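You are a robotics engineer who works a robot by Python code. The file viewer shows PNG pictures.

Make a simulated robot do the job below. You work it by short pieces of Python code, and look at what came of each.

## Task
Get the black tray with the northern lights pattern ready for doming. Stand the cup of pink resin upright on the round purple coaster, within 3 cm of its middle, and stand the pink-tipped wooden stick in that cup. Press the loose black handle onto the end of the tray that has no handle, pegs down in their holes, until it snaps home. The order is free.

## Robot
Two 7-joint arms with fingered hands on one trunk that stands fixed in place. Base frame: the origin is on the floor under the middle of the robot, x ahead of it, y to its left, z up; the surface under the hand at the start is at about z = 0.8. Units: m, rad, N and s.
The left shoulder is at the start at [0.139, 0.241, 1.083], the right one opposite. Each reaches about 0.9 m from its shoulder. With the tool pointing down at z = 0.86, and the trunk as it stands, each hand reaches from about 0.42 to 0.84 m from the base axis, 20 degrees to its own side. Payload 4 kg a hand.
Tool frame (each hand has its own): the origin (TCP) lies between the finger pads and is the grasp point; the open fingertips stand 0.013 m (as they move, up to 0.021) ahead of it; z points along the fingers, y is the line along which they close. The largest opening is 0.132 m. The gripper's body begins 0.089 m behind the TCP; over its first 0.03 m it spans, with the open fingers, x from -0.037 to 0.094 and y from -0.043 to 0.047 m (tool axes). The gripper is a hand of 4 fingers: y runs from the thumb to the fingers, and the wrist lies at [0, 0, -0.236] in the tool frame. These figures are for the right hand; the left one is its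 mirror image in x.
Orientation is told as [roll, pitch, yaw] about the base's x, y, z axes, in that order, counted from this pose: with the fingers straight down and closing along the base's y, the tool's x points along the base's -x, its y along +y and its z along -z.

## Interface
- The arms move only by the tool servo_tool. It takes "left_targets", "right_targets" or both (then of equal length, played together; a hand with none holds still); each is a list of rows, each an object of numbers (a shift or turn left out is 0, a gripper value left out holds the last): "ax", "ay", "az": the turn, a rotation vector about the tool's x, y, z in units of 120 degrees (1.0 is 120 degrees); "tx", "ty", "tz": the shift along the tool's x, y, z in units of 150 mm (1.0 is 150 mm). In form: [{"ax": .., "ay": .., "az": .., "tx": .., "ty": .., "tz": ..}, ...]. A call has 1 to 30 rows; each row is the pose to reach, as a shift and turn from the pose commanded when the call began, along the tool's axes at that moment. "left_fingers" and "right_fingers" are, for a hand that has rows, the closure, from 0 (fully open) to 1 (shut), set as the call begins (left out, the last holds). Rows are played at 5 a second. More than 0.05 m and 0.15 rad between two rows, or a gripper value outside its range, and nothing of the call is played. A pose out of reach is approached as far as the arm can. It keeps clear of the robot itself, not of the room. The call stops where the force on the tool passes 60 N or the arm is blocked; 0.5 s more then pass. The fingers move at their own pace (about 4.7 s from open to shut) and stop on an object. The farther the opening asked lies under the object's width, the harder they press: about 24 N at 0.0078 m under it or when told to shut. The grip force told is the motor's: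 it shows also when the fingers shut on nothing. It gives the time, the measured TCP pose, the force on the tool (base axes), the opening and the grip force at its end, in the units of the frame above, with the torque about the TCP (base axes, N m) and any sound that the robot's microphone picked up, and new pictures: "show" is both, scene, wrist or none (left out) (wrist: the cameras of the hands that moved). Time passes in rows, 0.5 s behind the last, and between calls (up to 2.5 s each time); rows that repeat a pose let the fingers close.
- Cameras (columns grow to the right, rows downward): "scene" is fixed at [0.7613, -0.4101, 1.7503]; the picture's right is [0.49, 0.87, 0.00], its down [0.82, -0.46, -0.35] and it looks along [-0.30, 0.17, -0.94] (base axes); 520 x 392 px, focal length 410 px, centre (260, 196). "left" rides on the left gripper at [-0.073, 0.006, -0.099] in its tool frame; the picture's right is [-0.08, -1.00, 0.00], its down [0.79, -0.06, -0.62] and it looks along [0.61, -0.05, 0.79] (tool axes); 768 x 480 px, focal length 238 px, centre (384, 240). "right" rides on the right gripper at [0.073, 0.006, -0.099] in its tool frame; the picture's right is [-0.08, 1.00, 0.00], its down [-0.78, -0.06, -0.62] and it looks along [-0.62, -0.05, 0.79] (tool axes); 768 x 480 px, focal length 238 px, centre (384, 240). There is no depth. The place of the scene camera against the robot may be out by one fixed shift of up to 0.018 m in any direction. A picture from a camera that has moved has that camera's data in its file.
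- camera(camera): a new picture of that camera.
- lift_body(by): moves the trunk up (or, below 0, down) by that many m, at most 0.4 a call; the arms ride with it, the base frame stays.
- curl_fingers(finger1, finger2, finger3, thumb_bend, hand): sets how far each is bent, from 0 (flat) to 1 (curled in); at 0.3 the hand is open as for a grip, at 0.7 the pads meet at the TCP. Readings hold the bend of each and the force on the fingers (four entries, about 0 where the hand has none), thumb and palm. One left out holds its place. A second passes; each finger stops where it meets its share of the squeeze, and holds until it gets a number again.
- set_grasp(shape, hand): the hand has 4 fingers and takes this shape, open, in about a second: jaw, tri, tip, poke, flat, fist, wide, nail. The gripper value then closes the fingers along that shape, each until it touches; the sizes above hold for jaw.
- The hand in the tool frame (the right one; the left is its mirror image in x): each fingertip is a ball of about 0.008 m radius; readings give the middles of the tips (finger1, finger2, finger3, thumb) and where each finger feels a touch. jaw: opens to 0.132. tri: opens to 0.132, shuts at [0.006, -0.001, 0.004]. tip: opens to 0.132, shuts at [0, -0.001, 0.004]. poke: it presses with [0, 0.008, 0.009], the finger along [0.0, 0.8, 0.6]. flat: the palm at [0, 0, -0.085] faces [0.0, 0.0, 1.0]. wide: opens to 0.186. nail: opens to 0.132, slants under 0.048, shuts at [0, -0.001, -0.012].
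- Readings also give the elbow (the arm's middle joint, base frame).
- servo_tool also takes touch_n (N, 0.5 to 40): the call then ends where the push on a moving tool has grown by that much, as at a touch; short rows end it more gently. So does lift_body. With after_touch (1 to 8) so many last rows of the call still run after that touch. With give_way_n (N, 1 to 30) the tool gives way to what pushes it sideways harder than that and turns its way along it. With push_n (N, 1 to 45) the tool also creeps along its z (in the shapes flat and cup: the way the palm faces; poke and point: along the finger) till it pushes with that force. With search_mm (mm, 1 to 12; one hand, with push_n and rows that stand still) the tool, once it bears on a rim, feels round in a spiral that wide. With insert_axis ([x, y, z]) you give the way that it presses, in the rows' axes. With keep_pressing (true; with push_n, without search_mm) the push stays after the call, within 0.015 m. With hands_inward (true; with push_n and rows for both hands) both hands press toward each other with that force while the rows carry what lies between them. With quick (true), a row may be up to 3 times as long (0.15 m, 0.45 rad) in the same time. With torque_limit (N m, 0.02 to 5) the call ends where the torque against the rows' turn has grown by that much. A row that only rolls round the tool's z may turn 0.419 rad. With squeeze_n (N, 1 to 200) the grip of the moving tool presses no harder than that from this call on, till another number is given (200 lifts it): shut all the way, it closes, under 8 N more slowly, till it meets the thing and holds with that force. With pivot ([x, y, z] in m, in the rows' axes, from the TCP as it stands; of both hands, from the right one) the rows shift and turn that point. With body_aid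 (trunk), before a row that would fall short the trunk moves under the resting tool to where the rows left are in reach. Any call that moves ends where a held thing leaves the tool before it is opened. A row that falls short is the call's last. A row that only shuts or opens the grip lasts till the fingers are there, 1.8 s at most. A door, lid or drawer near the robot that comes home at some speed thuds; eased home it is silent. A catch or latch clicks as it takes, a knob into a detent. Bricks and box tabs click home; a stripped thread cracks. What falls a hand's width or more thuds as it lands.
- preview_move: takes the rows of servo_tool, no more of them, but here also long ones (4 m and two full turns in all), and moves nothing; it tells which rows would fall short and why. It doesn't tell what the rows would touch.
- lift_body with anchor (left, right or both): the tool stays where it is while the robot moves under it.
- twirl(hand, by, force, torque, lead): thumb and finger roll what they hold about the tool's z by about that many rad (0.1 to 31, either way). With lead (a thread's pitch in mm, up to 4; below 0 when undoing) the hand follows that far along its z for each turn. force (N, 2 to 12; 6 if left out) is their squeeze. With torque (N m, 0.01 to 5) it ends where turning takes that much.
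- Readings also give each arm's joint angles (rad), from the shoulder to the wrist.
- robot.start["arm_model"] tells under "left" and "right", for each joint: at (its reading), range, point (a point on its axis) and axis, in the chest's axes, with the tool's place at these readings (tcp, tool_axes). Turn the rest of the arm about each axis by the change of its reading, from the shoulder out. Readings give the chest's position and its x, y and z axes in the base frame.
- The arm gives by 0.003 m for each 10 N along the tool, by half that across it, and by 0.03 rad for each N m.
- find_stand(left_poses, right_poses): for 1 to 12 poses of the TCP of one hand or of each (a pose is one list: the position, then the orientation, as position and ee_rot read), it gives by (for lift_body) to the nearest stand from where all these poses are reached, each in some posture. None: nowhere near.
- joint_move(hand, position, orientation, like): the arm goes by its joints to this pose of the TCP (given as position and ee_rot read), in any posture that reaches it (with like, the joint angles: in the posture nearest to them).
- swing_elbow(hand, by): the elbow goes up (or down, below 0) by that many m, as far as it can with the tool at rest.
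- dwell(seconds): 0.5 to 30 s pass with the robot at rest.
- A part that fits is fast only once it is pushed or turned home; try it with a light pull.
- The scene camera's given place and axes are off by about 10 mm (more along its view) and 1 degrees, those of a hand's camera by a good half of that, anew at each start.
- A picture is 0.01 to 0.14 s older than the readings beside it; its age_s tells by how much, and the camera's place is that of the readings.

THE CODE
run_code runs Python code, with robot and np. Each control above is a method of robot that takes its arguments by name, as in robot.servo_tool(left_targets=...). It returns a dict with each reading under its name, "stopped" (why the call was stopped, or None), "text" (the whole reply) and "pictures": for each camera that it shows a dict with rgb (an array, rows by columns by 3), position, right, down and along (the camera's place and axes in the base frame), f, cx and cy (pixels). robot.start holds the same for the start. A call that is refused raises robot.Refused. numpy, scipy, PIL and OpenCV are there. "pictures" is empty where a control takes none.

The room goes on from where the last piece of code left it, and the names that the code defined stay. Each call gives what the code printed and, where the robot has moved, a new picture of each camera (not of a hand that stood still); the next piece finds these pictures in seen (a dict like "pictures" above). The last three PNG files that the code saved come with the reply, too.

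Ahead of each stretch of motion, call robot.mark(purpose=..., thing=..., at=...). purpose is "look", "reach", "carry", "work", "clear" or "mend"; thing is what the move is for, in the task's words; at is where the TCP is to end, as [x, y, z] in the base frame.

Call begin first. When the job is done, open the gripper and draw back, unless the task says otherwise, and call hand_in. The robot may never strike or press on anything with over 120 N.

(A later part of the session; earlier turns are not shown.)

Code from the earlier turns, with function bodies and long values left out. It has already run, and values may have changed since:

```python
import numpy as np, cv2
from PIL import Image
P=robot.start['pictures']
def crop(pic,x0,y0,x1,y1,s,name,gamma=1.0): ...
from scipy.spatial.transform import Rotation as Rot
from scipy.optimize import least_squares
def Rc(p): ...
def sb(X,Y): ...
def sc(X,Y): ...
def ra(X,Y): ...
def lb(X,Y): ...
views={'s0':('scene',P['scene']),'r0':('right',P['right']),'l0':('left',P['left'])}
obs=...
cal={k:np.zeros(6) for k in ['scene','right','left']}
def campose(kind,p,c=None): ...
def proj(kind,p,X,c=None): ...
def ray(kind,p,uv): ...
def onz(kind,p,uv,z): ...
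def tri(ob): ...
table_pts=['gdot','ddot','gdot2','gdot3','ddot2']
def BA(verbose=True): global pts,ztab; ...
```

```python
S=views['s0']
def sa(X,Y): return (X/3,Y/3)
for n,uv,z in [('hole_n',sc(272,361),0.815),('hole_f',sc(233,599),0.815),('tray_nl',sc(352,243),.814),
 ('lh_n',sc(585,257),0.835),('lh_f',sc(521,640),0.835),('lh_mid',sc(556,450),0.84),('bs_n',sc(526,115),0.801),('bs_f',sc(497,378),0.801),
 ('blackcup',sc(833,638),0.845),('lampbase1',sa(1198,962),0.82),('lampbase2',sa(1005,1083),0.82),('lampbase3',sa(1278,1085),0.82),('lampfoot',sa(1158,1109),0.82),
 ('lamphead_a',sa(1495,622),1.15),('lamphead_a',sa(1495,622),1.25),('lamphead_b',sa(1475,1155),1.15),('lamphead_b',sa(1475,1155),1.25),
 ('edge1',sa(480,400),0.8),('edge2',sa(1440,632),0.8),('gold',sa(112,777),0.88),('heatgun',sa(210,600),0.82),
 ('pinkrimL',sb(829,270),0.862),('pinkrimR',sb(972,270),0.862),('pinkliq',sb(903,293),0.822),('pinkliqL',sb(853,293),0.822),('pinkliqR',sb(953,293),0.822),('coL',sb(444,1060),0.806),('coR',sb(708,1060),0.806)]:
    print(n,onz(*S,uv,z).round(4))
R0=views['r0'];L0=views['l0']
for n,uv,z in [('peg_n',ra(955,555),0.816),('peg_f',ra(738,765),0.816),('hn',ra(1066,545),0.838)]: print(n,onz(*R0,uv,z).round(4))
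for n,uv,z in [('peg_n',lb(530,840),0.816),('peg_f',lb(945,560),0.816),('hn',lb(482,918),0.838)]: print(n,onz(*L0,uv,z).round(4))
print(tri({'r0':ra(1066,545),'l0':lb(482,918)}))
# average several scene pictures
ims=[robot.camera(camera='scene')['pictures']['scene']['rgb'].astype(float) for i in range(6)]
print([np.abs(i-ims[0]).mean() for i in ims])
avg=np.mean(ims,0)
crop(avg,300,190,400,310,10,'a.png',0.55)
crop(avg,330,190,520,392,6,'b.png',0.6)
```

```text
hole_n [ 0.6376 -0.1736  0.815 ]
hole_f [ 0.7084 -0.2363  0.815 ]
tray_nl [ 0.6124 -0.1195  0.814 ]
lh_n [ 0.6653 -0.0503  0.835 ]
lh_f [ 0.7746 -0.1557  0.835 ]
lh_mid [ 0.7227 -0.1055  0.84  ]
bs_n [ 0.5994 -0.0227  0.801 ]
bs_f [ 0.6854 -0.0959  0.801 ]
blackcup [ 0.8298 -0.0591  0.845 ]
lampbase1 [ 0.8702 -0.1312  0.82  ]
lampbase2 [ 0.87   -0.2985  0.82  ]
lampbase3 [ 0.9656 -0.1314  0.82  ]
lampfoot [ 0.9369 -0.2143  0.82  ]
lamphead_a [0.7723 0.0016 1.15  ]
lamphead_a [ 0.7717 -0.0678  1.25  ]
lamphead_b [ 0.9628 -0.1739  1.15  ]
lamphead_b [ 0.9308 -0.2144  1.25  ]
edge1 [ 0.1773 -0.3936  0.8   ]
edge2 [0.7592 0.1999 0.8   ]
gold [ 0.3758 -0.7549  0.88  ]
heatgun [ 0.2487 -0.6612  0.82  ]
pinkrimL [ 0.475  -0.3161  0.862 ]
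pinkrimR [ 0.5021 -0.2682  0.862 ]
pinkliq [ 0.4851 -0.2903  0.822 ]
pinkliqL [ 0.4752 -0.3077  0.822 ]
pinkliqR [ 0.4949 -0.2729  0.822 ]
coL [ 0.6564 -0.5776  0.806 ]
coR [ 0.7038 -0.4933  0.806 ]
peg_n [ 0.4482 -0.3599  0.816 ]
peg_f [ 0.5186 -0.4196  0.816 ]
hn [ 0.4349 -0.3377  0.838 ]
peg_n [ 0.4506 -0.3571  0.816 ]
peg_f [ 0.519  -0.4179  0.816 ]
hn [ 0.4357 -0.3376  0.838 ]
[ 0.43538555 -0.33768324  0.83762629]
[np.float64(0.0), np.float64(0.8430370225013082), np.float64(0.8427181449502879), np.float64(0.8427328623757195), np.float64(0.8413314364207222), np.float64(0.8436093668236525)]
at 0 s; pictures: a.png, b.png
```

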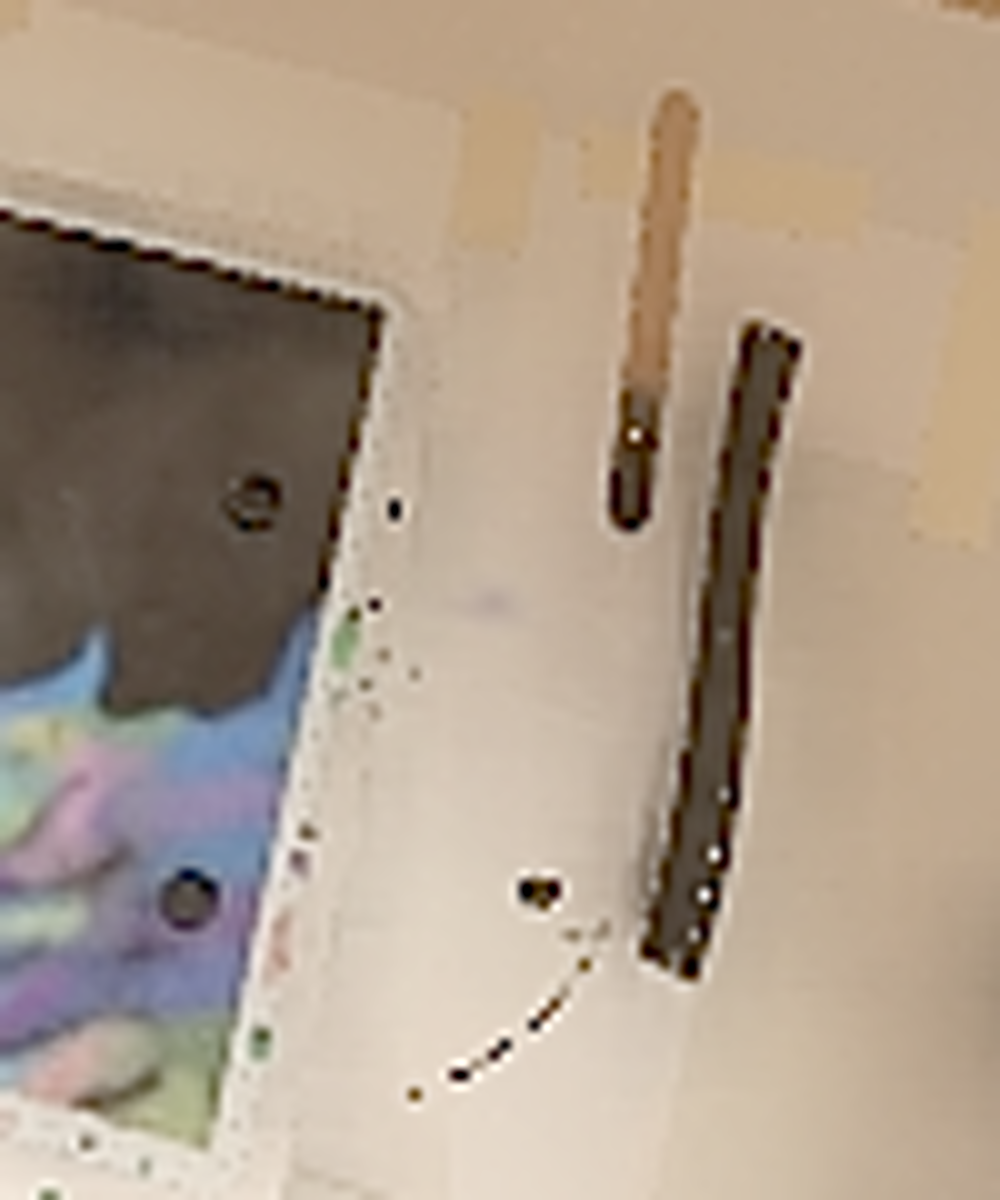

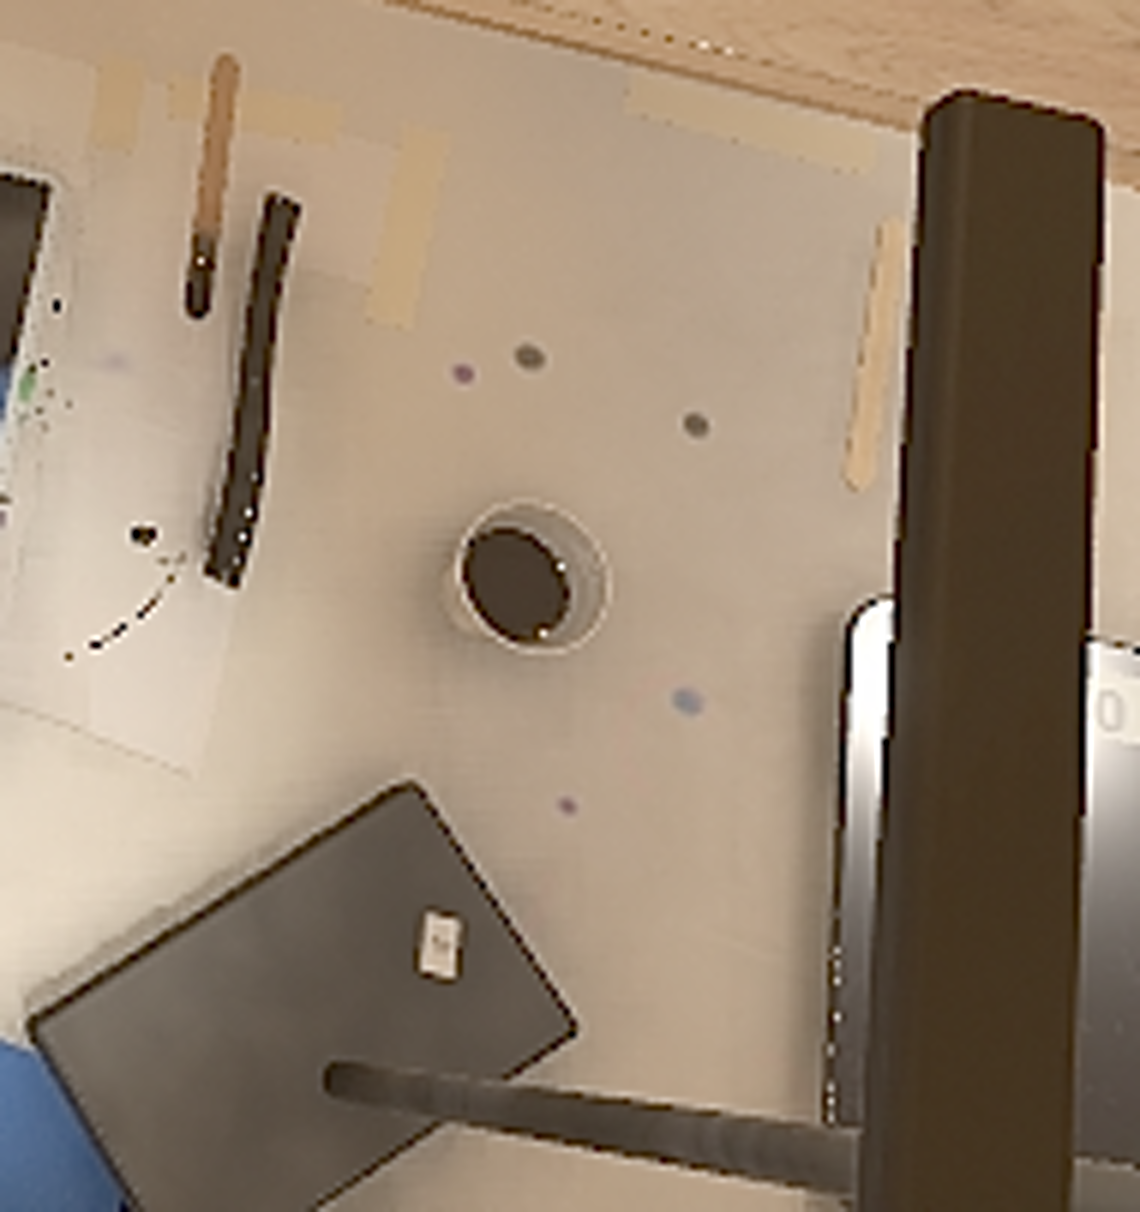

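```python
from scipy.spatial.transform import Slerp, RotationSpline
from scipy.interpolate import PchipInterpolator, CubicSpline
R_DOWN=np.diag([-1.,1,-1])
def R_from_rpy(rpy): return Rot.from_euler('xyz',rpy).as_matrix()@R_DOWN
def rpy_from_R(R): return Rot.from_matrix(R@R_DOWN.T).as_euler('xyz')
def Ryt(yaw,pitch=0,roll=0):  # degrees; pitch>0 turns tool z toward -u (u = azimuth yaw)
    return R_from_rpy(np.radians([roll,pitch,yaw]))
last=robot.start
def meas(r=None,h='right'):
    r=last if r is None else r
    return np.array(r[h+'_position']),R_from_rpy(r[h+'_ee_rot'])
cmd=meas()
def rows_for(poses,base=None):
    p0,R0_=cmd if base is None else base
    out=[]
    for p,R in poses:
        t=R0_.T@(np.asarray(p)-p0)/0.15; a=Rot.from_matrix(R0_.T@R).as_rotvec()/np.radians(120)
        out.append(dict(ax=float(a[0]),ay=float(a[1]),az=float(a[2]),tx=float(t[0]),ty=float(t[1]),tz=float(t[2])))
    return out
def path(way,step=0.035,astep=0.12,base=None,nmin=2):
    way=[cmd if base is None else base]+list(way)
    ps=np.array([w[0] for w in way],float); Rs=Rot.from_matrix(np.array([w[1] for w in way]))
    d=[max(np.linalg.norm(ps[i+1]-ps[i])/step,(Rs[i].inv()*Rs[i+1]).magnitude()/astep,1e-3) for i in range(len(way)-1)]
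    t=np.r_[0,np.cumsum(d)]
    fp=PchipInterpolator(t,ps); fr=Slerp(t,Rs)
    tt=np.linspace(0,t[-1],400); pp=fp(tt); rr=fr(tt)
    ds=np.maximum(np.linalg.norm(np.diff(pp,axis=0),axis=1)/step,(rr[:-1].inv()*rr[1:]).magnitude()/astep)+1e-9
    s=np.r_[0,np.cumsum(ds)]
    n=max(nmin,int(np.ceil(s[-1]+2)))
    v=np.minimum(np.minimum((np.arange(n)+1)/3,(n-np.arange(n))/3),1.0); u=np.cumsum(v)/v.sum()
    tq=np.clip(np.interp(u*s[-1],s,tt),0,t[-1])
    return [(fp(x),fr(x).as_matrix()) for x in tq]
def brief(r,h='right'):
    print('stopped:',r['stopped'],'clock',r['clock'])
    for k in ['position','ee_rot','contact_force','moment','gripper_width','grip_force','bend','finger forces','fingertips','joint angles','elbow']:
        print(' ',k,r.get(h+'_'+k))
def go(poses,show='none',quiet=False,**kw):
    global cmd,last
    r=robot.servo_tool(right_targets=rows_for(poses),show=show,**kw); last=r
    cmd=(np.array(poses[-1][0]),poses[-1][1]) if (r['stopped'] is None and 'push_n' not in kw and 'give_way_n' not in kw) else meas(r)
    if not quiet: print('\n'.join(l for l in r['text'].split('\n') if not l.startswith('left_')))
    return r
def prev(poses,base=None):
    r=robot.preview_move(right_targets=rows_for(poses,base)); print(r['text']); return r
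print(Ryt(43,-20)[:,2],Ryt(100,62)[:,2])
plan=[([0.488,-0.292,0.93],Ryt(45)),([0.488,-0.292,0.85],Ryt(45)),([0.488,-0.292,0.92],Ryt(45)),([0.68,-0.536,0.92],Ryt(45)),([0.68,-0.536,0.842],Ryt(45)),([0.68,-0.536,0.91],Ryt(45)),
([0.46,-0.49,0.88],Ryt(43,-20)),([0.471,-0.478,0.816],Ryt(43,-20)),([0.471,-0.478,0.90],Ryt(43,-20)),([0.58,-0.52,0.95],Ryt(75,20)),([0.685,-0.565,0.95],Ryt(110,62)),([0.685,-0.565,0.875],Ryt(110,62)),([0.68,-0.50,0.94],Ryt(110,55)),
([0.68,-0.3,0.92],Ryt(130,10)),([0.72,-0.105,0.88],Ryt(136)),([0.72,-0.105,0.83],Ryt(136)),([0.673,-0.205,0.84],Ryt(136))]
r=prev(plan); print(r.keys())
```

```text
[ 0.2501377   0.23325718 -0.93969262] [ 0.15332224 -0.86953363 -0.46947156]
right hand would fall short: row 1, 2, 3, 4, 5, 6, 7, 11, 13, 14, 15, 16, 17 (row 1: the arm would meet the robot's body; short by 0.223 m and 0.593 rad; another posture of the arm reaches the last pose; with body_aid the robot looks for a place from which the rows are in reach)
right fingertips at the last pose, as now bent (base frame): [[0.638, -0.276, 0.835], [0.621, -0.26, 0.835], [0.605, -0.244, 0.835], [0.725, -0.152, 0.836]]
dict_keys(['stopped', 'text', 'right hand would fall short', 'right fingertips at the last pose, as now bent (base frame)', 'pictures'])
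at 0 s; pictures: scene
```

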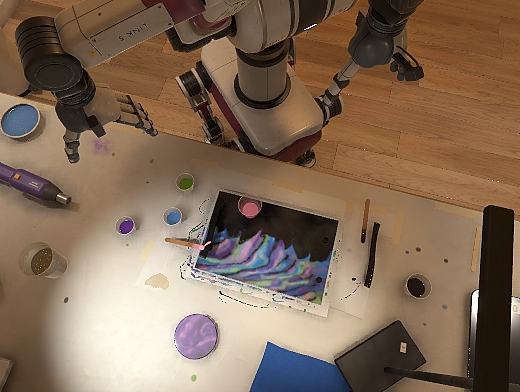

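```python
AM=robot.start['arm_model']
def chest(r=None):
    r=last if r is None else r
    return np.array(r['chest position']),np.array(r['chest axes']).T
def FK(q,h='right',ch=None):
    m=AM[h]; R=np.eye(3);t=np.zeros(3); J=[];AX=[]
    for i in range(7):
        p=np.array(m['point'][i]);a=np.array(m['axis'][i]);a=a/np.linalg.norm(a)
        J.append(R@p+t);AX.append(R@a)
        Ri=Rot.from_rotvec(a*(q[i]-m['at'][i])).as_matrix()
        t=t+R@(p-Ri@p); R=R@Ri
    cp,cR=chest() if ch is None else ch
    return cp+cR@(R@np.array(m['tcp'])+t), cR@R@np.array(m['tool_axes']).T, cp+np.array(J)@cR.T, np.array(AX)@cR.T
q0=np.array(last['right_joint angles'])
print(FK(q0)[:3])
print(FK(np.array(last['left_joint angles']),'left')[:3])
def IK(p,R,q,h='right',w=1e-3,qref=None):
    lo,hi=np.array(AM[h]['range']).T
    qref=q if qref is None else qref
    def f(x):
        a,B,_,_=FK(x,h); return np.r_[a-p,0.3*Rot.from_matrix(B@R.T).as_rotvec(),w*(x-qref)]
    s=least_squares(f,np.clip(q,lo+1e-3,hi-1e-3),bounds=(lo,hi)); return s.x,np.linalg.norm(s.fun[:6])
rng=np.random.default_rng(0)
lo,hi=np.array(AM['right']['range']).T
for nm,(p,R) in [('start',cmd),('cup45',plan[0])]:
    sols=[]
    for i in range(40):
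        q,e=IK(np.array(p),R,rng.uniform(lo,hi))
        if e<1e-3: sols.append(np.r_[q,FK(q)[2][3]])
    sols=np.array(sols); print(nm); print(sols[np.argsort(sols[:,8])].round(2))
```

```text
(array([ 0.31459235, -0.48498913,  1.08118599]), array([[-1.00000043,  0.00061872, -0.00058354],
       [ 0.00066845,  1.00000039, -0.00049232],
       [ 0.00058391, -0.00043036, -1.00000029]]), array([[ 0.13859204, -0.170396  ,  1.08236   ],
       [ 0.13860624, -0.241396  ,  1.08236   ],
       [ 0.19564476, -0.21116011,  1.16258972],
       [ 0.33440812, -0.16961519,  1.35666298],
       [ 0.3400106 , -0.2753104 ,  1.36039854],
       [ 0.31482211, -0.48483818,  1.31756228],
       [ 0.31476226, -0.48492678,  1.26257358]]))
(array([ 0.45941893, -0.02717984,  1.11191954]), array([[-1.00007457, -0.00112386,  0.00134106],
       [-0.00108539,  0.99999965,  0.00012016],
       [-0.00134122,  0.00010478, -1.00007486]]), array([[ 0.13852396,  0.170004  ,  1.08236   ],
       [ 0.13850976,  0.241004  ,  1.08236   ],
       [ 0.2149349 ,  0.26231856,  1.14802736],
       [ 0.39832261,  0.28215331,  1.3048583 ],
       [ 0.4333377 ,  0.18607655,  1.33205355],
       [ 0.45907032, -0.02720825,  1.34824665],
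       [ 0.45913541, -0.02720164,  1.29322335]]))
start
[[ 2.13 -0.04 -2.23  2.1  -2.13  2.01 -0.68  0.47 -0.25  1.17]
 [ 2.19 -0.09 -2.18  2.1  -2.15  1.94 -0.64  0.47 -0.24  1.19]
 [ 2.29 -0.15 -2.09  2.1   0.95 -1.83  2.58  0.45 -0.22  1.22]
 [ 2.64 -0.28 -1.77  2.1  -2.36  1.54 -0.31  0.39 -0.17  1.31]
 [ 2.73 -0.29 -1.69  2.1   0.73 -1.47  2.9   0.37 -0.17  1.33]
 [ 2.73 -0.29 -1.69  2.1   0.73 -1.47  2.9   0.37 -0.17  1.33]
 [ 2.77 -0.3  -1.64  2.1   0.7  -1.44  2.94  0.36 -0.17  1.34]
 [ 2.91 -0.3  -1.52  2.1  -2.52  1.36 -0.09  0.33 -0.17  1.36]
 [ 2.85 -0.3  -1.57  2.1   0.66 -1.39  3.    0.34 -0.17  1.35]
 [ 2.85 -0.3  -1.57  2.1  -2.48  1.39 -0.14  0.34 -0.17  1.35]]
cup45
[[-0.96  1.98 -1.6   2.17  1.78  1.68  1.8   0.3  -0.54  1.12]
 [ 2.12  1.16  1.62  2.17 -1.38 -1.71 -1.33  0.3  -0.54  1.12]
 [ 2.06  1.16  1.69  2.17  1.75  1.74  1.82  0.3  -0.54  1.11]
 [ 2.34  1.15  1.36  2.17  1.81  1.62  1.79  0.29 -0.54  1.14]
 [ 1.95  1.15  1.82  2.17  1.73  1.79  1.82  0.31 -0.54  1.09]
 [ 2.4   1.15  1.29  2.17  1.82  1.59  1.78  0.29 -0.54  1.15]
 [-0.7   2.   -1.9   2.17  1.83  1.57  1.78  0.29 -0.54  1.16]
 [ 1.84  1.14  1.94  2.17  1.71  1.84  1.83  0.31 -0.54  1.08]
 [ 1.78  1.12  2.02  2.17  1.7   1.87  1.84  0.31 -0.54  1.07]
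 [ 2.57  1.12  1.09  2.17  1.85  1.51  1.76  0.29 -0.54  1.18]
 [-0.54  2.03 -2.09  2.17 -1.28 -1.5  -1.38  0.29 -0.54  1.18]
 [-0.42  2.07 -2.23  2.17  1.9   1.43  1.74  0.28 -0.53  1.2 ]
 [-0.41  2.07 -2.25  2.17  1.9   1.42  1.73  0.28 -0.53  1.2 ]
 [ 1.54  1.05  2.31  2.17 -1.5  -2.01 -1.29  0.32 -0.53  1.03]
 [ 2.8   1.04  0.8   2.17  1.92  1.38  1.72  0.28 -0.53  1.22]
 [ 2.93  0.96  0.63  2.17  1.99  1.27  1.67  0.27 -0.51  1.25]
 [ 2.95  0.94  0.6   2.17  2.    1.25  1.66  0.27 -0.51  1.25]
 [ 2.97  0.93  0.58  2.17 -1.13 -1.23 -1.49  0.27 -0.51  1.26]]
at 0 s; pictures: none, as the robot has not moved
```

```python
for yaw in [0,-20,-44]:
  for seed in ([2.7,1.08,0.95,2.17,-1.27,-1.45,-0.6],[2.3,1.15,1.4,2.17,-1.33,-1.6,-0.6]):
    qt,e=IK(np.array([0.488,-0.292,0.945]),Ryt(yaw),np.array(seed))
    print(yaw,qt.round(2),e)
    for s in np.linspace(0,1,7):
        p,R,J,_=FK(q0+(qt-q0)*s); print('   ',p.round(3),R[:,2].round(2),'elbow',J[3].round(2),'wrist',J[5].round(2))
planB=[([0.488,-0.292,0.945],Ryt(-10)),([0.488,-0.292,0.85],Ryt(-10)),([0.68,-0.536,0.90],Ryt(-80)),([0.68,-0.536,0.842],Ryt(-80)),
([0.45,-0.50,0.87],Ryt(-137,30)),([0.471,-0.478,0.816],Ryt(-137,30)),([0.471,-0.478,0.90],Ryt(-137,30)),([0.58,-0.52,0.95],Ryt(-110,-10)),([0.68,-0.565,0.95],Ryt(-90,-50)),([0.68,-0.565,0.875],Ryt(-90,-50)),
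([0.68,-0.3,0.92],Ryt(-60,-10)),([0.72,-0.105,0.88],Ryt(-44)),([0.72,-0.105,0.83],Ryt(-44)),([0.673,-0.205,0.84],Ryt(-44))]
q=qt
for p,R in planB:
    q,e=IK(np.array(p),R,q); print(p,R[:,2].round(2),q.round(2),round(e,4),FK(q)[2][3].round(2))
```

```text
0 [ 2.71  1.08  0.96  2.16 -1.22 -1.48 -0.62] 3.429632430116872e-07
    [ 0.315 -0.485  1.081] [-0. -0. -1.] elbow [ 0.33 -0.17  1.36] wrist [ 0.31 -0.48  1.32]
    [ 0.397 -0.525  0.945] [ 0.06 -0.05 -1.  ] elbow [ 0.36 -0.25  1.35] wrist [ 0.38 -0.51  1.18]
    [ 0.471 -0.493  0.832] [ 0.17 -0.06 -0.98] elbow [ 0.37 -0.32  1.33] wrist [ 0.43 -0.48  1.06]
    [ 0.523 -0.421  0.775] [ 0.24 -0.08 -0.97] elbow [ 0.36 -0.38  1.3 ] wrist [ 0.47 -0.4   1.  ]
    [ 0.544 -0.344  0.783] [ 0.21 -0.08 -0.97] elbow [ 0.35 -0.44  1.27] wrist [ 0.49 -0.33  1.01]
    [ 0.533 -0.293  0.847] [ 0.12 -0.05 -0.99] elbow [ 0.32 -0.49  1.24] wrist [ 0.51 -0.28  1.08]
    [ 0.488 -0.292  0.945] [ 0. -0. -1.] elbow [ 0.28 -0.53  1.2 ] wrist [ 0.49 -0.29  1.18]
0 [ 2.34  1.15  1.41  2.16 -1.31 -1.66 -0.57] 3.5380385457922936e-07
    [ 0.315 -0.485  1.081] [-0. -0. -1.] elbow [ 0.33 -0.17  1.36] wrist [ 0.31 -0.48  1.32]
    [ 0.398 -0.511  0.913] [-0.02 -0.02 -1.  ] elbow [ 0.37 -0.25  1.33] wrist [ 0.4  -0.51  1.15]
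    [ 0.462 -0.445  0.773] [ 0.06  0.   -1.  ] elbow [ 0.4  -0.32  1.3 ] wrist [ 0.45 -0.44  1.01]
    [ 0.505 -0.339  0.715] [ 0.14  0.02 -0.99] elbow [ 0.4  -0.38  1.26] wrist [ 0.47 -0.34  0.95]
    [ 0.528 -0.257  0.743] [ 0.14  0.02 -0.99] elbow [ 0.38 -0.44  1.21] wrist [ 0.49 -0.26  0.98]
    [ 0.527 -0.239  0.833] [ 0.08  0.02 -1.  ] elbow [ 0.35 -0.5   1.18] wrist [ 0.51 -0.24  1.07]
    [ 0.488 -0.292  0.945] [ 0. -0. -1.] elbow [ 0.29 -0.54  1.15] wrist [ 0.49 -0.29  1.18]
-20 [ 2.74  1.07  0.93  2.16 -1.22 -1.46 -0.28] 1.619716143061608e-06
    [ 0.315 -0.485  1.081] [-0. -0. -1.] elbow [ 0.33 -0.17  1.36] wrist [ 0.31 -0.48  1.32]
    [ 0.397 -0.526  0.948] [ 0.07 -0.05 -1.  ] elbow [ 0.35 -0.24  1.35] wrist [ 0.38 -0.51  1.18]
    [ 0.471 -0.496  0.836] [ 0.18 -0.07 -0.98] elbow [ 0.36 -0.32  1.33] wrist [ 0.43 -0.48  1.07]
    [ 0.524 -0.426  0.779] [ 0.24 -0.08 -0.97] elbow [ 0.36 -0.38  1.31] wrist [ 0.47 -0.41  1.01]
    [ 0.545 -0.35   0.786] [ 0.22 -0.09 -0.97] elbow [ 0.35 -0.44  1.28] wrist [ 0.49 -0.33  1.02]
    [ 0.534 -0.297  0.849] [ 0.12 -0.05 -0.99] elbow [ 0.32 -0.49  1.24] wrist [ 0.51 -0.29  1.08]
    [ 0.488 -0.292  0.945] [-0. -0. -1.] elbow [ 0.28 -0.53  1.2 ] wrist [ 0.49 -0.29  1.18]
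-20 [ 2.35  1.15  1.39  2.16 -1.31 -1.65 -0.22] 1.9901315894041774e-06
    [ 0.315 -0.485  1.081] [-0. -0. -1.] elbow [ 0.33 -0.17  1.36] wrist [ 0.31 -0.48  1.32]
    [ 0.398 -0.511  0.914] [-0.01 -0.02 -1.  ] elbow [ 0.37 -0.25  1.33] wrist [ 0.4  -0.51  1.15]
    [ 0.463 -0.447  0.775] [ 0.07 -0.   -1.  ] elbow [ 0.39 -0.32  1.3 ] wrist [ 0.45 -0.45  1.01]
    [ 0.506 -0.343  0.717] [ 0.14  0.02 -0.99] elbow [ 0.4  -0.38  1.26] wrist [ 0.47 -0.35  0.95]
    [ 0.529 -0.261  0.744] [ 0.14  0.02 -0.99] elbow [ 0.38 -0.44  1.22] wrist [ 0.49 -0.27  0.98]
    [ 0.527 -0.241  0.833] [ 0.08  0.02 -1.  ] elbow [ 0.35 -0.5   1.18] wrist [ 0.51 -0.24  1.07]
    [ 0.488 -0.292  0.945] [-0. -0. -1.] elbow [ 0.29 -0.54  1.15] wrist [ 0.49 -0.29  1.18]
-44 [ 2.77  1.06  0.89  2.16 -1.21 -1.44  0.13] 3.7966432532033606e-06
    [ 0.315 -0.485  1.081] [-0. -0. -1.] elbow [ 0.33 -0.17  1.36] wrist [ 0.31 -0.48  1.32]
    [ 0.397 -0.527  0.951] [ 0.07 -0.05 -1.  ] elbow [ 0.35 -0.24  1.35] wrist [ 0.38 -0.51  1.19]
    [ 0.472 -0.5    0.842] [ 0.19 -0.08 -0.98] elbow [ 0.36 -0.31  1.34] wrist [ 0.43 -0.48  1.07]
    [ 0.525 -0.433  0.786] [ 0.25 -0.09 -0.96] elbow [ 0.36 -0.38  1.31] wrist [ 0.47 -0.41  1.01]
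    [ 0.546 -0.357  0.791] [ 0.23 -0.1  -0.97] elbow [ 0.34 -0.44  1.28] wrist [ 0.49 -0.33  1.02]
    [ 0.534 -0.302  0.851] [ 0.12 -0.06 -0.99] elbow [ 0.32 -0.49  1.25] wrist [ 0.5  -0.29  1.08]
    [ 0.488 -0.292  0.945] [-0. -0. -1.] elbow [ 0.28 -0.53  1.21] wrist [ 0.49 -0.29  1.18]
-44 [ 2.37  1.15  1.37  2.16 -1.3  -1.64  0.2 ] 4.159755989140644e-06
    [ 0.315 -0.485  1.081] [-0. -0. -1.] elbow [ 0.33 -0.17  1.36] wrist [ 0.31 -0.48  1.32]
    [ 0.398 -0.512  0.916] [-0.01 -0.02 -1.  ] elbow [ 0.37 -0.25  1.34] wrist [ 0.4  -0.51  1.15]
    [ 0.463 -0.449  0.778] [ 0.07 -0.01 -1.  ] elbow [ 0.39 -0.32  1.3 ] wrist [ 0.45 -0.45  1.01]
    [ 0.507 -0.347  0.719] [ 0.14  0.01 -0.99] elbow [ 0.4  -0.38  1.26] wrist [ 0.47 -0.35  0.95]
    [ 0.53  -0.265  0.746] [ 0.15  0.01 -0.99] elbow [ 0.38 -0.44  1.22] wrist [ 0.49 -0.27  0.98]
    [ 0.528 -0.243  0.834] [ 0.08  0.01 -1.  ] elbow [ 0.35 -0.5   1.18] wrist [ 0.51 -0.25  1.07]
    [ 0.488 -0.292  0.945] [-0. -0. -1.] elbow [ 0.29 -0.54  1.15] wrist [ 0.49 -0.29  1.18]
[0.488, -0.292, 0.945] [ 0.  0. -1.] [ 2.35  1.15  1.4   2.16 -1.31 -1.66 -0.39] 0.0 [ 0.29 -0.54  1.15]
[0.488, -0.292, 0.85] [ 0.  0. -1.] [ 2.18  1.17  1.29  2.2  -1.52 -1.47 -0.37] 0.0 [ 0.3  -0.55  1.12]
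[0.68, -0.536, 0.9] [ 0.  0. -1.] [ 2.15  0.93  1.31  0.92 -1.42 -1.59 -0.2 ] 0.0 [ 0.36 -0.5   1.13]
[0.68, -0.536, 0.842] [ 0.  0. -1.] [ 2.05  0.94  1.3   0.94 -1.41 -1.48 -0.19] 0.0 [ 0.36 -0.5   1.1 ]
[0.45, -0.5, 0.87] [ 0.37  0.34 -0.87] [ 2.1   1.94  1.43  2.   -1.28 -1.21  0.84] 0.0 [ 0.05 -0.57  1.06]
[0.471, -0.478, 0.816] [ 0.37  0.34 -0.87] [ 2.05  1.86  1.29  2.01 -1.34 -1.02  0.86] 0.0 [ 0.07 -0.58  1.07]
[0.471, -0.478, 0.9] [ 0.37  0.34 -0.87] [ 2.12  1.87  1.49  2.02 -1.28 -1.26  0.95] 0.0 [ 0.07 -0.58  1.07]
[0.58, -0.52, 0.95] [-0.06 -0.16 -0.98] [ 2.28  1.19  1.38  1.5  -1.59 -1.83  0.63] 0.0 [ 0.29 -0.55  1.13]
[0.68, -0.565, 0.95] [ 0.   -0.77 -0.64] [ 2.25  0.84  1.09  1.31 -2.1  -1.76  0.39] 0.0 [ 0.38 -0.48  1.15]
[0.68, -0.565, 0.875] [ 0.   -0.77 -0.64] [ 2.12  0.83  1.07  1.3  -2.13 -1.66  0.49] 0.0 [ 0.39 -0.48  1.12]
[0.68, -0.3, 0.92] [ 0.09 -0.15 -0.98] [ 2.16  0.75  1.41  1.49 -1.57 -1.62  0.2 ] 0.0 [ 0.4  -0.45  1.14]
[0.72, -0.105, 0.88] [ 0.  0. -1.] [ 2.02  0.28  1.49  1.08 -1.46 -1.57 -0.01] 0.0 [ 0.48 -0.31  1.11]
[0.72, -0.105, 0.83] [ 0.  0. -1.] [ 1.95  0.28  1.46  1.08 -1.5  -1.49 -0.01] 0.0 [ 0.48 -0.31  1.09]
[0.673, -0.205, 0.84] [ 0.  0. -1.] [ 1.99  0.62  1.46  1.44 -1.51 -1.5   0.02] 0.0 [ 0.44 -0.42  1.1 ]
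at 0 s; pictures: none, as the robot has not moved
```

```python
for tp,pitch in [([0.66,-0.2,0.95],0),([0.66,-0.2,0.96],-15),([0.67,-0.19,0.97],-25),([0.62,-0.40,0.95],-20)]:
  for seed in ([2.9,0.55,0.6,1.4,-1.0,-1.3,0],[2.6,0.6,1.0,1.4,-1.2,-1.5,0]):
    qt,e=IK(np.array(tp),Ryt(-44,0,0) if pitch==0 else Rot.from_euler('y',pitch,degrees=True).as_matrix()@Ryt(-44),np.array(seed))
    print(tp,pitch,qt.round(2),e)
    for s in np.linspace(0,1,7)[1:]:
        p,R,J,_=FK(q0+(qt-q0)*s); 
        d=np.array(tp)-cmd[0]; d/=np.linalg.norm(d); off=np.linalg.norm(np.cross(p-cmd[0],d))
        print('   ',p.round(3),round(off,3),R[:,2].round(2),'elbow',J[3].round(2),'wrist',J[5].round(2))
for z in [0.82,1.0,1.15,1.2,1.25,1.3,1.35]: print(z,proj(*S,[0.9369,-0.2143,z]).round(1))
crop(avg,430,330,520,392,12,'a.png',0.5)
```

```text
[0.66, -0.2, 0.95] 0 [ 2.61  0.43  0.75  1.46 -0.86 -1.25 -0.16] 1.6012979376480669e-06
    [ 0.457 -0.542  1.002] 0.147 [ 0.15 -0.18 -0.97] elbow [ 0.36 -0.21  1.35] wrist [ 0.42 -0.5   1.23]
    [ 0.598 -0.528  0.934] 0.231 [ 0.38 -0.26 -0.89] elbow [ 0.38 -0.24  1.33] wrist [ 0.51 -0.47  1.14]
    [ 0.697 -0.469  0.893] 0.25 [ 0.52 -0.31 -0.8 ] elbow [ 0.39 -0.28  1.31] wrist [ 0.58 -0.4   1.08]
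    [ 0.736 -0.391  0.877] 0.214 [ 0.48 -0.34 -0.81] elbow [ 0.4  -0.31  1.3 ] wrist [ 0.62 -0.31  1.07]
    [ 0.719 -0.298  0.888] 0.13 [ 0.29 -0.26 -0.92] elbow [ 0.4  -0.33  1.28] wrist [ 0.65 -0.24  1.11]
    [ 0.66 -0.2   0.95] 0.0 [-0. -0. -1.] elbow [ 0.4  -0.37  1.27] wrist [ 0.66 -0.2   1.19]
[0.66, -0.2, 0.95] 0 [ 2.45  0.55  1.05  1.46 -1.1  -1.41 -0.05] 5.126233861167303e-07
    [ 0.455 -0.537  0.977] 0.152 [ 0.09 -0.16 -0.98] elbow [ 0.37 -0.21  1.34] wrist [ 0.43 -0.5   1.21]
    [ 0.594 -0.502  0.881] 0.234 [ 0.31 -0.21 -0.93] elbow [ 0.39 -0.25  1.31] wrist [ 0.52 -0.45  1.1 ]
    [ 0.692 -0.419  0.829] 0.24 [ 0.46 -0.23 -0.86] elbow [ 0.41 -0.29  1.29] wrist [ 0.58 -0.36  1.03]
    [ 0.731 -0.331  0.826] 0.194 [ 0.46 -0.26 -0.85] elbow [ 0.42 -0.33  1.26] wrist [ 0.62 -0.27  1.03]
    [ 0.715 -0.253  0.864] 0.111 [ 0.28 -0.21 -0.94] elbow [ 0.42 -0.36  1.24] wrist [ 0.65 -0.2   1.09]
    [ 0.66 -0.2   0.95] 0.0 [-0. -0. -1.] elbow [ 0.41 -0.4   1.22] wrist [ 0.66 -0.2   1.19]
[0.66, -0.2, 0.96] -15 [ 2.76  0.5   0.69  1.73 -1.08 -0.98  0.06] 3.112084516761583e-06
    [ 0.432 -0.528  0.994] 0.128 [ 0.12 -0.11 -0.99] elbow [ 0.35 -0.21  1.35] wrist [ 0.4  -0.5   1.23]
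    [ 0.551 -0.509  0.92 ] 0.203 [ 0.31 -0.15 -0.94] elbow [ 0.37 -0.25  1.34] wrist [ 0.48 -0.47  1.14]
    [ 0.643 -0.448  0.877] 0.22 [ 0.46 -0.17 -0.87] elbow [ 0.37 -0.29  1.33] wrist [ 0.53 -0.41  1.08]
    [ 0.693 -0.367  0.869] 0.185 [ 0.5  -0.18 -0.85] elbow [ 0.38 -0.32  1.32] wrist [ 0.58 -0.33  1.07]
    [ 0.698 -0.281  0.896] 0.11 [ 0.42 -0.14 -0.89] elbow [ 0.37 -0.35  1.31] wrist [ 0.6  -0.25  1.11]
    [ 0.66 -0.2   0.96] 0.0 [ 0.26 -0.   -0.97] elbow [ 0.37 -0.39  1.3 ] wrist [ 0.6  -0.2   1.19]
[0.66, -0.2, 0.96] -15 [ 2.54  0.65  1.03  1.73 -1.33 -1.22  0.16] 3.6026515487664084e-06
    [ 0.428 -0.524  0.966] 0.14 [ 0.05 -0.1  -0.99] elbow [ 0.36 -0.22  1.34] wrist [ 0.42 -0.5   1.2 ]
    [ 0.543 -0.485  0.862] 0.221 [ 0.22 -0.12 -0.97] elbow [ 0.38 -0.27  1.32] wrist [ 0.49 -0.46  1.09]
    [ 0.632 -0.398  0.806] 0.231 [ 0.37 -0.1  -0.92] elbow [ 0.4  -0.31  1.3 ] wrist [ 0.54 -0.37  1.02]
    [ 0.682 -0.305  0.811] 0.184 [ 0.44 -0.11 -0.89] elbow [ 0.4  -0.35  1.28] wrist [ 0.58 -0.28  1.02]
    [ 0.691 -0.234  0.866] 0.101 [ 0.4  -0.09 -0.91] elbow [ 0.4  -0.39  1.26] wrist [ 0.6  -0.21  1.08]
    [ 0.66 -0.2   0.96] 0.0 [ 0.26 -0.   -0.97] elbow [ 0.38 -0.43  1.24] wrist [ 0.6  -0.2   1.19]
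[0.67, -0.19, 0.97] -25 [ 2.81  0.49  0.66  1.85 -1.28 -0.84  0.26] 6.566680533544004e-06
    [ 0.419 -0.52   0.992] 0.119 [ 0.1  -0.08 -0.99] elbow [ 0.35 -0.21  1.35] wrist [ 0.4  -0.5   1.23]
    [ 0.527 -0.496  0.915] 0.192 [ 0.26 -0.1  -0.96] elbow [ 0.36 -0.25  1.35] wrist [ 0.47 -0.47  1.14]
    [ 0.617 -0.431  0.871] 0.208 [ 0.42 -0.1  -0.9 ] elbow [ 0.37 -0.29  1.34] wrist [ 0.52 -0.41  1.08]
    [ 0.674 -0.346  0.868] 0.173 [ 0.5  -0.09 -0.86] elbow [ 0.37 -0.32  1.33] wrist [ 0.56 -0.32  1.07]
    [ 0.692 -0.262  0.902] 0.1 [ 0.5  -0.07 -0.86] elbow [ 0.36 -0.35  1.32] wrist [ 0.57 -0.25  1.11]
    [ 0.67 -0.19  0.97] 0.0 [ 0.42 -0.   -0.91] elbow [ 0.35 -0.39  1.31] wrist [ 0.57 -0.19  1.18]
[0.67, -0.19, 0.97] -25 [ 2.56  0.68  1.03  1.85 -1.52 -1.14  0.32] 5.872718294163402e-06
    [ 0.415 -0.517  0.961] 0.137 [ 0.02 -0.07 -1.  ] elbow [ 0.36 -0.22  1.34] wrist [ 0.41 -0.5   1.2 ]
    [ 0.518 -0.474  0.853] 0.221 [ 0.16 -0.07 -0.98] elbow [ 0.38 -0.27  1.32] wrist [ 0.48 -0.46  1.09]
    [ 0.603 -0.381  0.795] 0.235 [ 0.32 -0.04 -0.95] elbow [ 0.39 -0.31  1.3 ] wrist [ 0.53 -0.37  1.02]
    [ 0.661 -0.282  0.804] 0.189 [ 0.44 -0.02 -0.9 ] elbow [ 0.4  -0.35  1.28] wrist [ 0.56 -0.28  1.02]
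    [ 0.684 -0.212  0.869] 0.102 [ 0.47 -0.02 -0.88] elbow [ 0.39 -0.4   1.26] wrist [ 0.57 -0.21  1.08]
    [ 0.67 -0.19  0.97] 0.0 [ 0.42 -0.   -0.91] elbow [ 0.38 -0.44  1.24] wrist [ 0.57 -0.19  1.18]
[0.62, -0.4, 0.95] -20 [ 2.97  1.05  0.5   1.88 -1.36 -1.06 -0.21] 6.253911998189664e-06
    [ 0.396 -0.542  0.982] 0.103 [ 0.11 -0.06 -0.99] elbow [ 0.34 -0.24  1.36] wrist [ 0.37 -0.53  1.22]
    [ 0.486 -0.547  0.897] 0.155 [ 0.27 -0.1  -0.96] elbow [ 0.34 -0.32  1.35] wrist [ 0.42 -0.52  1.12]
    [ 0.567 -0.516  0.852] 0.157 [ 0.41 -0.13 -0.9 ] elbow [ 0.33 -0.38  1.33] wrist [ 0.47 -0.49  1.06]
    [ 0.621 -0.473  0.85 ] 0.122 [ 0.46 -0.16 -0.87] elbow [ 0.31 -0.44  1.3 ] wrist [ 0.51 -0.44  1.06]
    [ 0.64  -0.43   0.885] 0.066 [ 0.43 -0.13 -0.89] elbow [ 0.29 -0.49  1.27] wrist [ 0.54 -0.4   1.1 ]
    [ 0.62 -0.4   0.95] 0.0 [ 0.34 -0.   -0.94] elbow [ 0.25 -0.53  1.23] wrist [ 0.54 -0.4   1.17]
[0.62, -0.4, 0.95] -20 [ 2.66  1.2   0.93  1.88 -1.52 -1.27 -0.18] 5.43610049869395e-06
    [ 0.398 -0.532  0.949] 0.118 [ 0.03 -0.03 -1.  ] elbow [ 0.36 -0.25  1.35] wrist [ 0.39 -0.52  1.19]
    [ 0.488 -0.506  0.834] 0.179 [ 0.18 -0.03 -0.98] elbow [ 0.37 -0.33  1.32] wrist [ 0.45 -0.5   1.07]
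    [ 0.571 -0.443  0.78 ] 0.181 [ 0.34 -0.02 -0.94] elbow [ 0.36 -0.4   1.29] wrist [ 0.49 -0.44  1.  ]
    [ 0.631 -0.389  0.796] 0.138 [ 0.42 -0.05 -0.9 ] elbow [ 0.34 -0.46  1.25] wrist [ 0.53 -0.38  1.01]
    [ 0.651 -0.373  0.861] 0.07 [ 0.42 -0.06 -0.91] elbow [ 0.31 -0.51  1.21] wrist [ 0.55 -0.36  1.08]
    [ 0.62 -0.4   0.95] 0.0 [ 0.34 -0.   -0.94] elbow [ 0.26 -0.55  1.17] wrist [ 0.54 -0.4   1.17]
0.82 [386.  369.7]
1.0 [416.3 375.4]
1.15 [455.7 382.7]
1.2 [473.7 386.1]
1.25 [495.4 390.2]
1.3 [522.  395.2]
1.35 [555.5 401.5]
at 0 s; pictures: a.png
```

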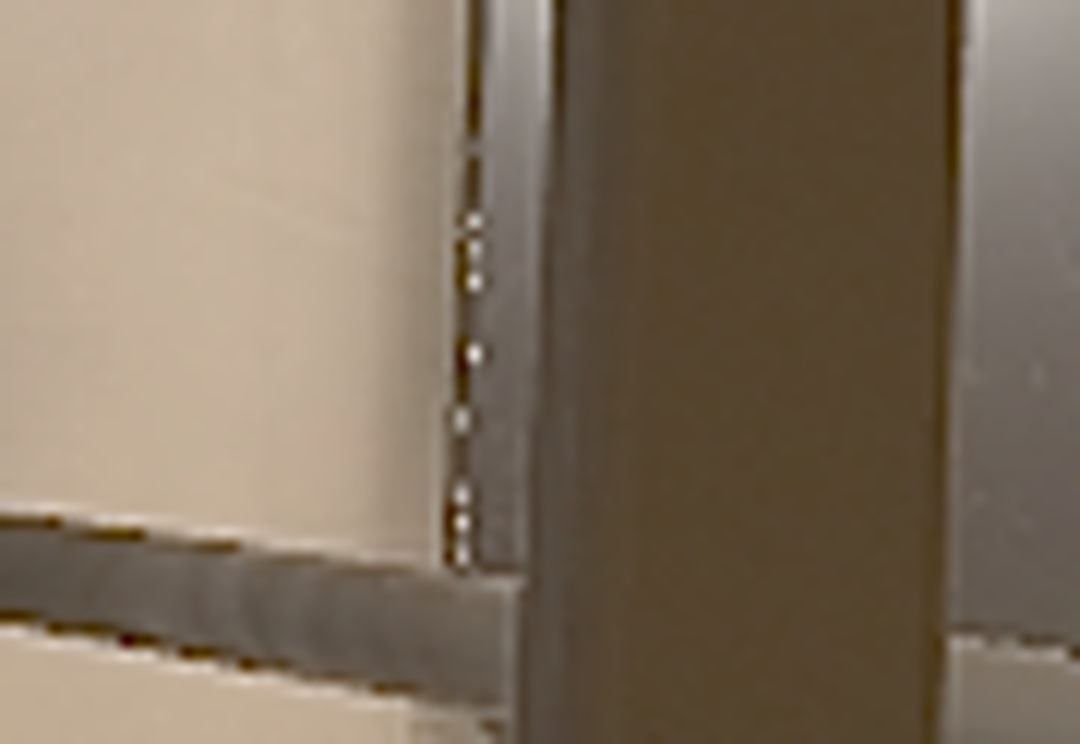

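```python
from scipy.optimize import minimize
hp=np.array([[x,y,0.013] for x in(-0.03,0.03) for y in (-0.085,0.082)]+[[0.094,0,-0.089]])
def ev(q):
    out=[FK(q0+(q-q0)*s) for s in np.linspace(0,1,11)]
    ps=np.array([o[0] for o in out]); low=min((o[0]+hp@o[1].T)[:,2].min() for o in out)
    d=ps[-1]-ps[0]; d/=np.linalg.norm(d); off=np.linalg.norm(np.cross(ps-ps[0],d),axis=1).max()
    return out,ps,low,off
res={}
for nm,goal,Rg in [('cup',np.array([0.488,-0.292,0.92]),Ryt(-10)),('handle',np.array([0.72,-0.105,0.885]),Ryt(-44))]:
    def cost(q):
        out,ps,low,off=ev(q)
        return np.linalg.norm(np.diff(ps,axis=0),axis=1).sum()+np.linalg.norm(goal-ps[-1])+0.05*Rot.from_matrix(out[-1][1]@Rg.T).magnitude()**2
    def con(q):
        out,ps,low,off=ev(q); return np.array([low-0.882,0.18-off,ps[:,2].min()-ps[-1,2]+0.035])
    b=list(zip(lo+0.1,hi-0.08)); b[2]=(0.35,2); b[5]=(-1.9,-0.6)
    s=minimize(cost,[2.85,0.6,0.4,1.6,-1,-0.8,0],bounds=b,constraints={'type':'ineq','fun':con},method='SLSQP')
    res[nm]=s.x; print(nm,s.x.round(2),s.fun,con(s.x))
    for o in ev(s.x)[0]: print('   ',o[0].round(3),o[1][:,2].round(2),np.degrees(rpy_from_R(o[1])).round(),'elbow',o[2][3].round(2),'wrist',o[2][5].round(2))
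```

```text
cup [ 2.89 -0.3   0.35  2.2  -1.2  -1.19  1.39] 0.6836770416380115 [ 0.         -0.00000002  0.01850735]
    [ 0.315 -0.485  1.081] [-0. -0. -1.] [-0.  0. -0.] elbow [ 0.33 -0.17  1.36] wrist [ 0.31 -0.48  1.32]
    [ 0.374 -0.512  1.046] [ 0.06 -0.15 -0.99] [-8. -4. -3.] elbow [ 0.34 -0.17  1.35] wrist [ 0.36 -0.48  1.28]
    [ 0.436 -0.524  1.014] [ 0.14 -0.27 -0.95] [-15. -10.  -6.] elbow [ 0.34 -0.17  1.35] wrist [ 0.4  -0.46  1.24]
    [ 0.492 -0.52   0.988] [ 0.23 -0.37 -0.9 ] [-19. -18. -11.] elbow [ 0.35 -0.16  1.35] wrist [ 0.44 -0.43  1.2 ]
    [ 0.537 -0.504  0.966] [ 0.3  -0.46 -0.83] [-21. -27. -17.] elbow [ 0.35 -0.16  1.34] wrist [ 0.47 -0.4   1.16]
    [ 0.569 -0.479  0.948] [ 0.35 -0.54 -0.77] [-20. -35. -25.] elbow [ 0.35 -0.16  1.34] wrist [ 0.49 -0.35  1.13]
    [ 0.584 -0.448  0.933] [ 0.36 -0.61 -0.7 ] [-16. -43. -36.] elbow [ 0.35 -0.15  1.34] wrist [ 0.5 -0.3  1.1]
    [ 0.583 -0.412  0.923] [ 0.35 -0.69 -0.64] [-11. -50. -49.] elbow [ 0.35 -0.15  1.34] wrist [ 0.5  -0.25  1.07]
    [ 0.567 -0.374  0.919] [ 0.31 -0.76 -0.57] [ -4. -55. -63.] elbow [ 0.35 -0.14  1.33] wrist [ 0.49 -0.19  1.05]
    [ 0.537 -0.336  0.922] [ 0.25 -0.83 -0.5 ] [  4. -60. -77.] elbow [ 0.35 -0.13  1.33] wrist [ 0.48 -0.14  1.04]
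    [ 0.498 -0.298  0.936] [ 0.18 -0.89 -0.42] [ 13. -64. -93.] elbow [ 0.35 -0.13  1.33] wrist [ 0.45 -0.09  1.04]
handle [ 2.89 -0.13  0.35  1.91 -1.44 -0.6   0.75] 0.759823504004532 [-0.00000043  0.00933993  0.02677027]
    [ 0.315 -0.485  1.081] [-0. -0. -1.] [-0.  0. -0.] elbow [ 0.33 -0.17  1.36] wrist [ 0.31 -0.48  1.32]
    [ 0.375 -0.506  1.048] [ 0.05 -0.1  -0.99] [-6. -2.  2.] elbow [ 0.34 -0.17  1.35] wrist [ 0.36 -0.48  1.28]
    [ 0.439 -0.511  1.015] [ 0.12 -0.17 -0.98] [-10.  -7.   3.] elbow [ 0.34 -0.18  1.35] wrist [ 0.41 -0.47  1.25]
    [ 0.504 -0.5    0.986] [ 0.22 -0.22 -0.95] [-13. -12.   3.] elbow [ 0.35 -0.18  1.35] wrist [ 0.45 -0.45  1.21]
    [ 0.564 -0.473  0.961] [ 0.32 -0.25 -0.91] [-15. -19.   2.] elbow [ 0.35 -0.18  1.35] wrist [ 0.49 -0.41  1.18]
    [ 0.616 -0.434  0.941] [ 0.41 -0.26 -0.87] [-15. -25.  -1.] elbow [ 0.35 -0.18  1.35] wrist [ 0.52 -0.37  1.15]
    [ 0.656 -0.386  0.927] [ 0.49 -0.27 -0.83] [-12. -32.  -6.] elbow [ 0.36 -0.19  1.34] wrist [ 0.54 -0.32  1.12]
    [ 0.683 -0.333  0.919] [ 0.54 -0.28 -0.79] [ -8. -37. -14.] elbow [ 0.36 -0.19  1.34] wrist [ 0.55 -0.27  1.11]
    [ 0.695 -0.276  0.916] [ 0.57 -0.28 -0.77] [ -1. -40. -24.] elbow [ 0.36 -0.19  1.34] wrist [ 0.56 -0.21  1.1 ]
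    [ 0.693 -0.219  0.917] [ 0.58 -0.3  -0.76] [  5. -40. -35.] elbow [ 0.36 -0.19  1.34] wrist [ 0.56 -0.15  1.1 ]
    [ 0.677 -0.164  0.924] [ 0.57 -0.31 -0.76] [ 11. -39. -46.] elbow [ 0.36 -0.19  1.34] wrist [ 0.54 -0.09  1.1 ]
at 0 s; pictures: none, as the robot has not moved
```

```python
for nm,goal,Rg in [('cup',np.array([0.488,-0.292,0.92]),Ryt(-10)),('handle',np.array([0.72,-0.105,0.885]),Ryt(-44))]:
    def cost(q):
        out,ps,low,off=ev(q)
        return np.linalg.norm(np.diff(ps,axis=0),axis=1).sum()+np.linalg.norm(goal-ps[-1])+0.3*Rot.from_matrix(out[-1][1]@Rg.T).magnitude()**2
    def con(q):
        out,ps,low,off=ev(q); return np.array([low-0.872,0.19-off,ps[:,2].min()-ps[-1,2]+0.04])
    b=list(zip(lo+0.1,hi-0.08)); b[1]=(0.3,2); b[2]=(0.35,2); b[5]=(-1.9,-0.6)
    s=minimize(cost,[2.85,0.6,0.4,1.6,-1,-0.8,0],bounds=b,constraints={'type':'ineq','fun':con},method='SLSQP')
    res[nm]=s.x; print(nm,s.x.round(2),s.fun,con(s.x))
    for o in ev(s.x)[0]: print('   ',o[0].round(3),o[1][:,2].round(2),np.degrees(rpy_from_R(o[1])).round(),'elbow',o[2][3].round(2),'wrist',o[2][5].round(2))
```

```text
cup [ 2.89  0.59  0.35  1.58 -0.93 -1.3  -0.99] 0.7704314609479387 [-0.00000003  0.00000003  0.00336857]
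    [ 0.315 -0.485  1.081] [-0. -0. -1.] [-0.  0. -0.] elbow [ 0.33 -0.17  1.36] wrist [ 0.31 -0.48  1.32]
    [ 0.382 -0.538  1.042] [ 0.09 -0.14 -0.99] [-9. -4. 10.] elbow [ 0.34 -0.2   1.36] wrist [ 0.36 -0.51  1.28]
    [ 0.455 -0.572  1.008] [ 0.22 -0.24 -0.95] [-17.  -8.  17.] elbow [ 0.35 -0.23  1.36] wrist [ 0.4  -0.52  1.23]
    [ 0.526 -0.589  0.982] [ 0.34 -0.33 -0.88] [-25. -13.  21.] elbow [ 0.35 -0.26  1.35] wrist [ 0.44 -0.51  1.19]
    [ 0.585 -0.593  0.964] [ 0.43 -0.4  -0.81] [-32. -17.  22.] elbow [ 0.35 -0.28  1.35] wrist [ 0.48 -0.5   1.15]
    [ 0.629 -0.586  0.952] [ 0.47 -0.47 -0.75] [-37. -21.  20.] elbow [ 0.35 -0.31  1.34] wrist [ 0.52 -0.47  1.13]
    [ 0.654 -0.57   0.943] [ 0.44 -0.52 -0.73] [-38. -23.  13.] elbow [ 0.35 -0.33  1.34] wrist [ 0.55 -0.45  1.12]
    [ 0.661 -0.543  0.937] [ 0.35 -0.54 -0.76] [-35. -22.   5.] elbow [ 0.35 -0.36  1.33] wrist [ 0.58 -0.41  1.12]
    [ 0.653 -0.504  0.935] [ 0.23 -0.5  -0.83] [-29. -18.  -4.] elbow [ 0.34 -0.38  1.32] wrist [ 0.6  -0.39  1.13]
    [ 0.634 -0.453  0.944] [ 0.09 -0.39 -0.92] [-21. -10. -10.] elbow [ 0.34 -0.4   1.31] wrist [ 0.61 -0.36  1.16]
    [ 0.605 -0.397  0.972] [-0.06 -0.21 -0.98] [-13.   1. -12.] elbow [ 0.33 -0.42  1.3 ] wrist [ 0.62 -0.35  1.2 ]
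handle [ 2.89  0.3   0.35  1.84 -0.94 -0.69 -0.06] 0.8149707902478198 [0.00000001 0.         0.01636121]
    [ 0.315 -0.485  1.081] [-0. -0. -1.] [-0.  0. -0.] elbow [ 0.33 -0.17  1.36] wrist [ 0.31 -0.48  1.32]
    [ 0.381 -0.515  1.041] [ 0.09 -0.08 -0.99] [-5. -5.  4.] elbow [ 0.34 -0.19  1.36] wrist [ 0.36 -0.5   1.28]
    [ 0.449 -0.527  1.003] [ 0.2  -0.13 -0.97] [ -9. -11.   7.] elbow [ 0.35 -0.21  1.36] wrist [ 0.4  -0.5   1.23]
    [ 0.515 -0.523  0.97 ] [ 0.32 -0.16 -0.93] [-12. -18.   7.] elbow [ 0.35 -0.23  1.35] wrist [ 0.44 -0.48  1.19]
    [ 0.574 -0.506  0.944] [ 0.42 -0.19 -0.89] [-13. -24.   5.] elbow [ 0.35 -0.24  1.35] wrist [ 0.48 -0.46  1.15]
    [ 0.621 -0.479  0.925] [ 0.49 -0.21 -0.85] [-12. -30.  -1.] elbow [ 0.36 -0.26  1.35] wrist [ 0.51 -0.43  1.13]
    [ 0.655 -0.443  0.912] [ 0.52 -0.22 -0.83] [ -8. -34.  -9.] elbow [ 0.36 -0.27  1.35] wrist [ 0.53 -0.39  1.11]
    [ 0.675 -0.401  0.904] [ 0.51 -0.23 -0.83] [ -3. -34. -19.] elbow [ 0.36 -0.29  1.34] wrist [ 0.55 -0.35  1.1 ]
    [ 0.68  -0.351  0.902] [ 0.47 -0.22 -0.86] [  2. -31. -29.] elbow [ 0.36 -0.3   1.34] wrist [ 0.57 -0.3   1.1 ]
    [ 0.67  -0.294  0.908] [ 0.39 -0.17 -0.91] [  6. -24. -37.] elbow [ 0.35 -0.32  1.34] wrist [ 0.58 -0.25  1.12]
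    [ 0.646 -0.234  0.925] [ 0.28 -0.08 -0.96] [  7. -15. -42.] elbow [ 0.35 -0.33  1.34] wrist [ 0.58 -0.21  1.15]
at 0 s; pictures: none, as the robot has not moved
```

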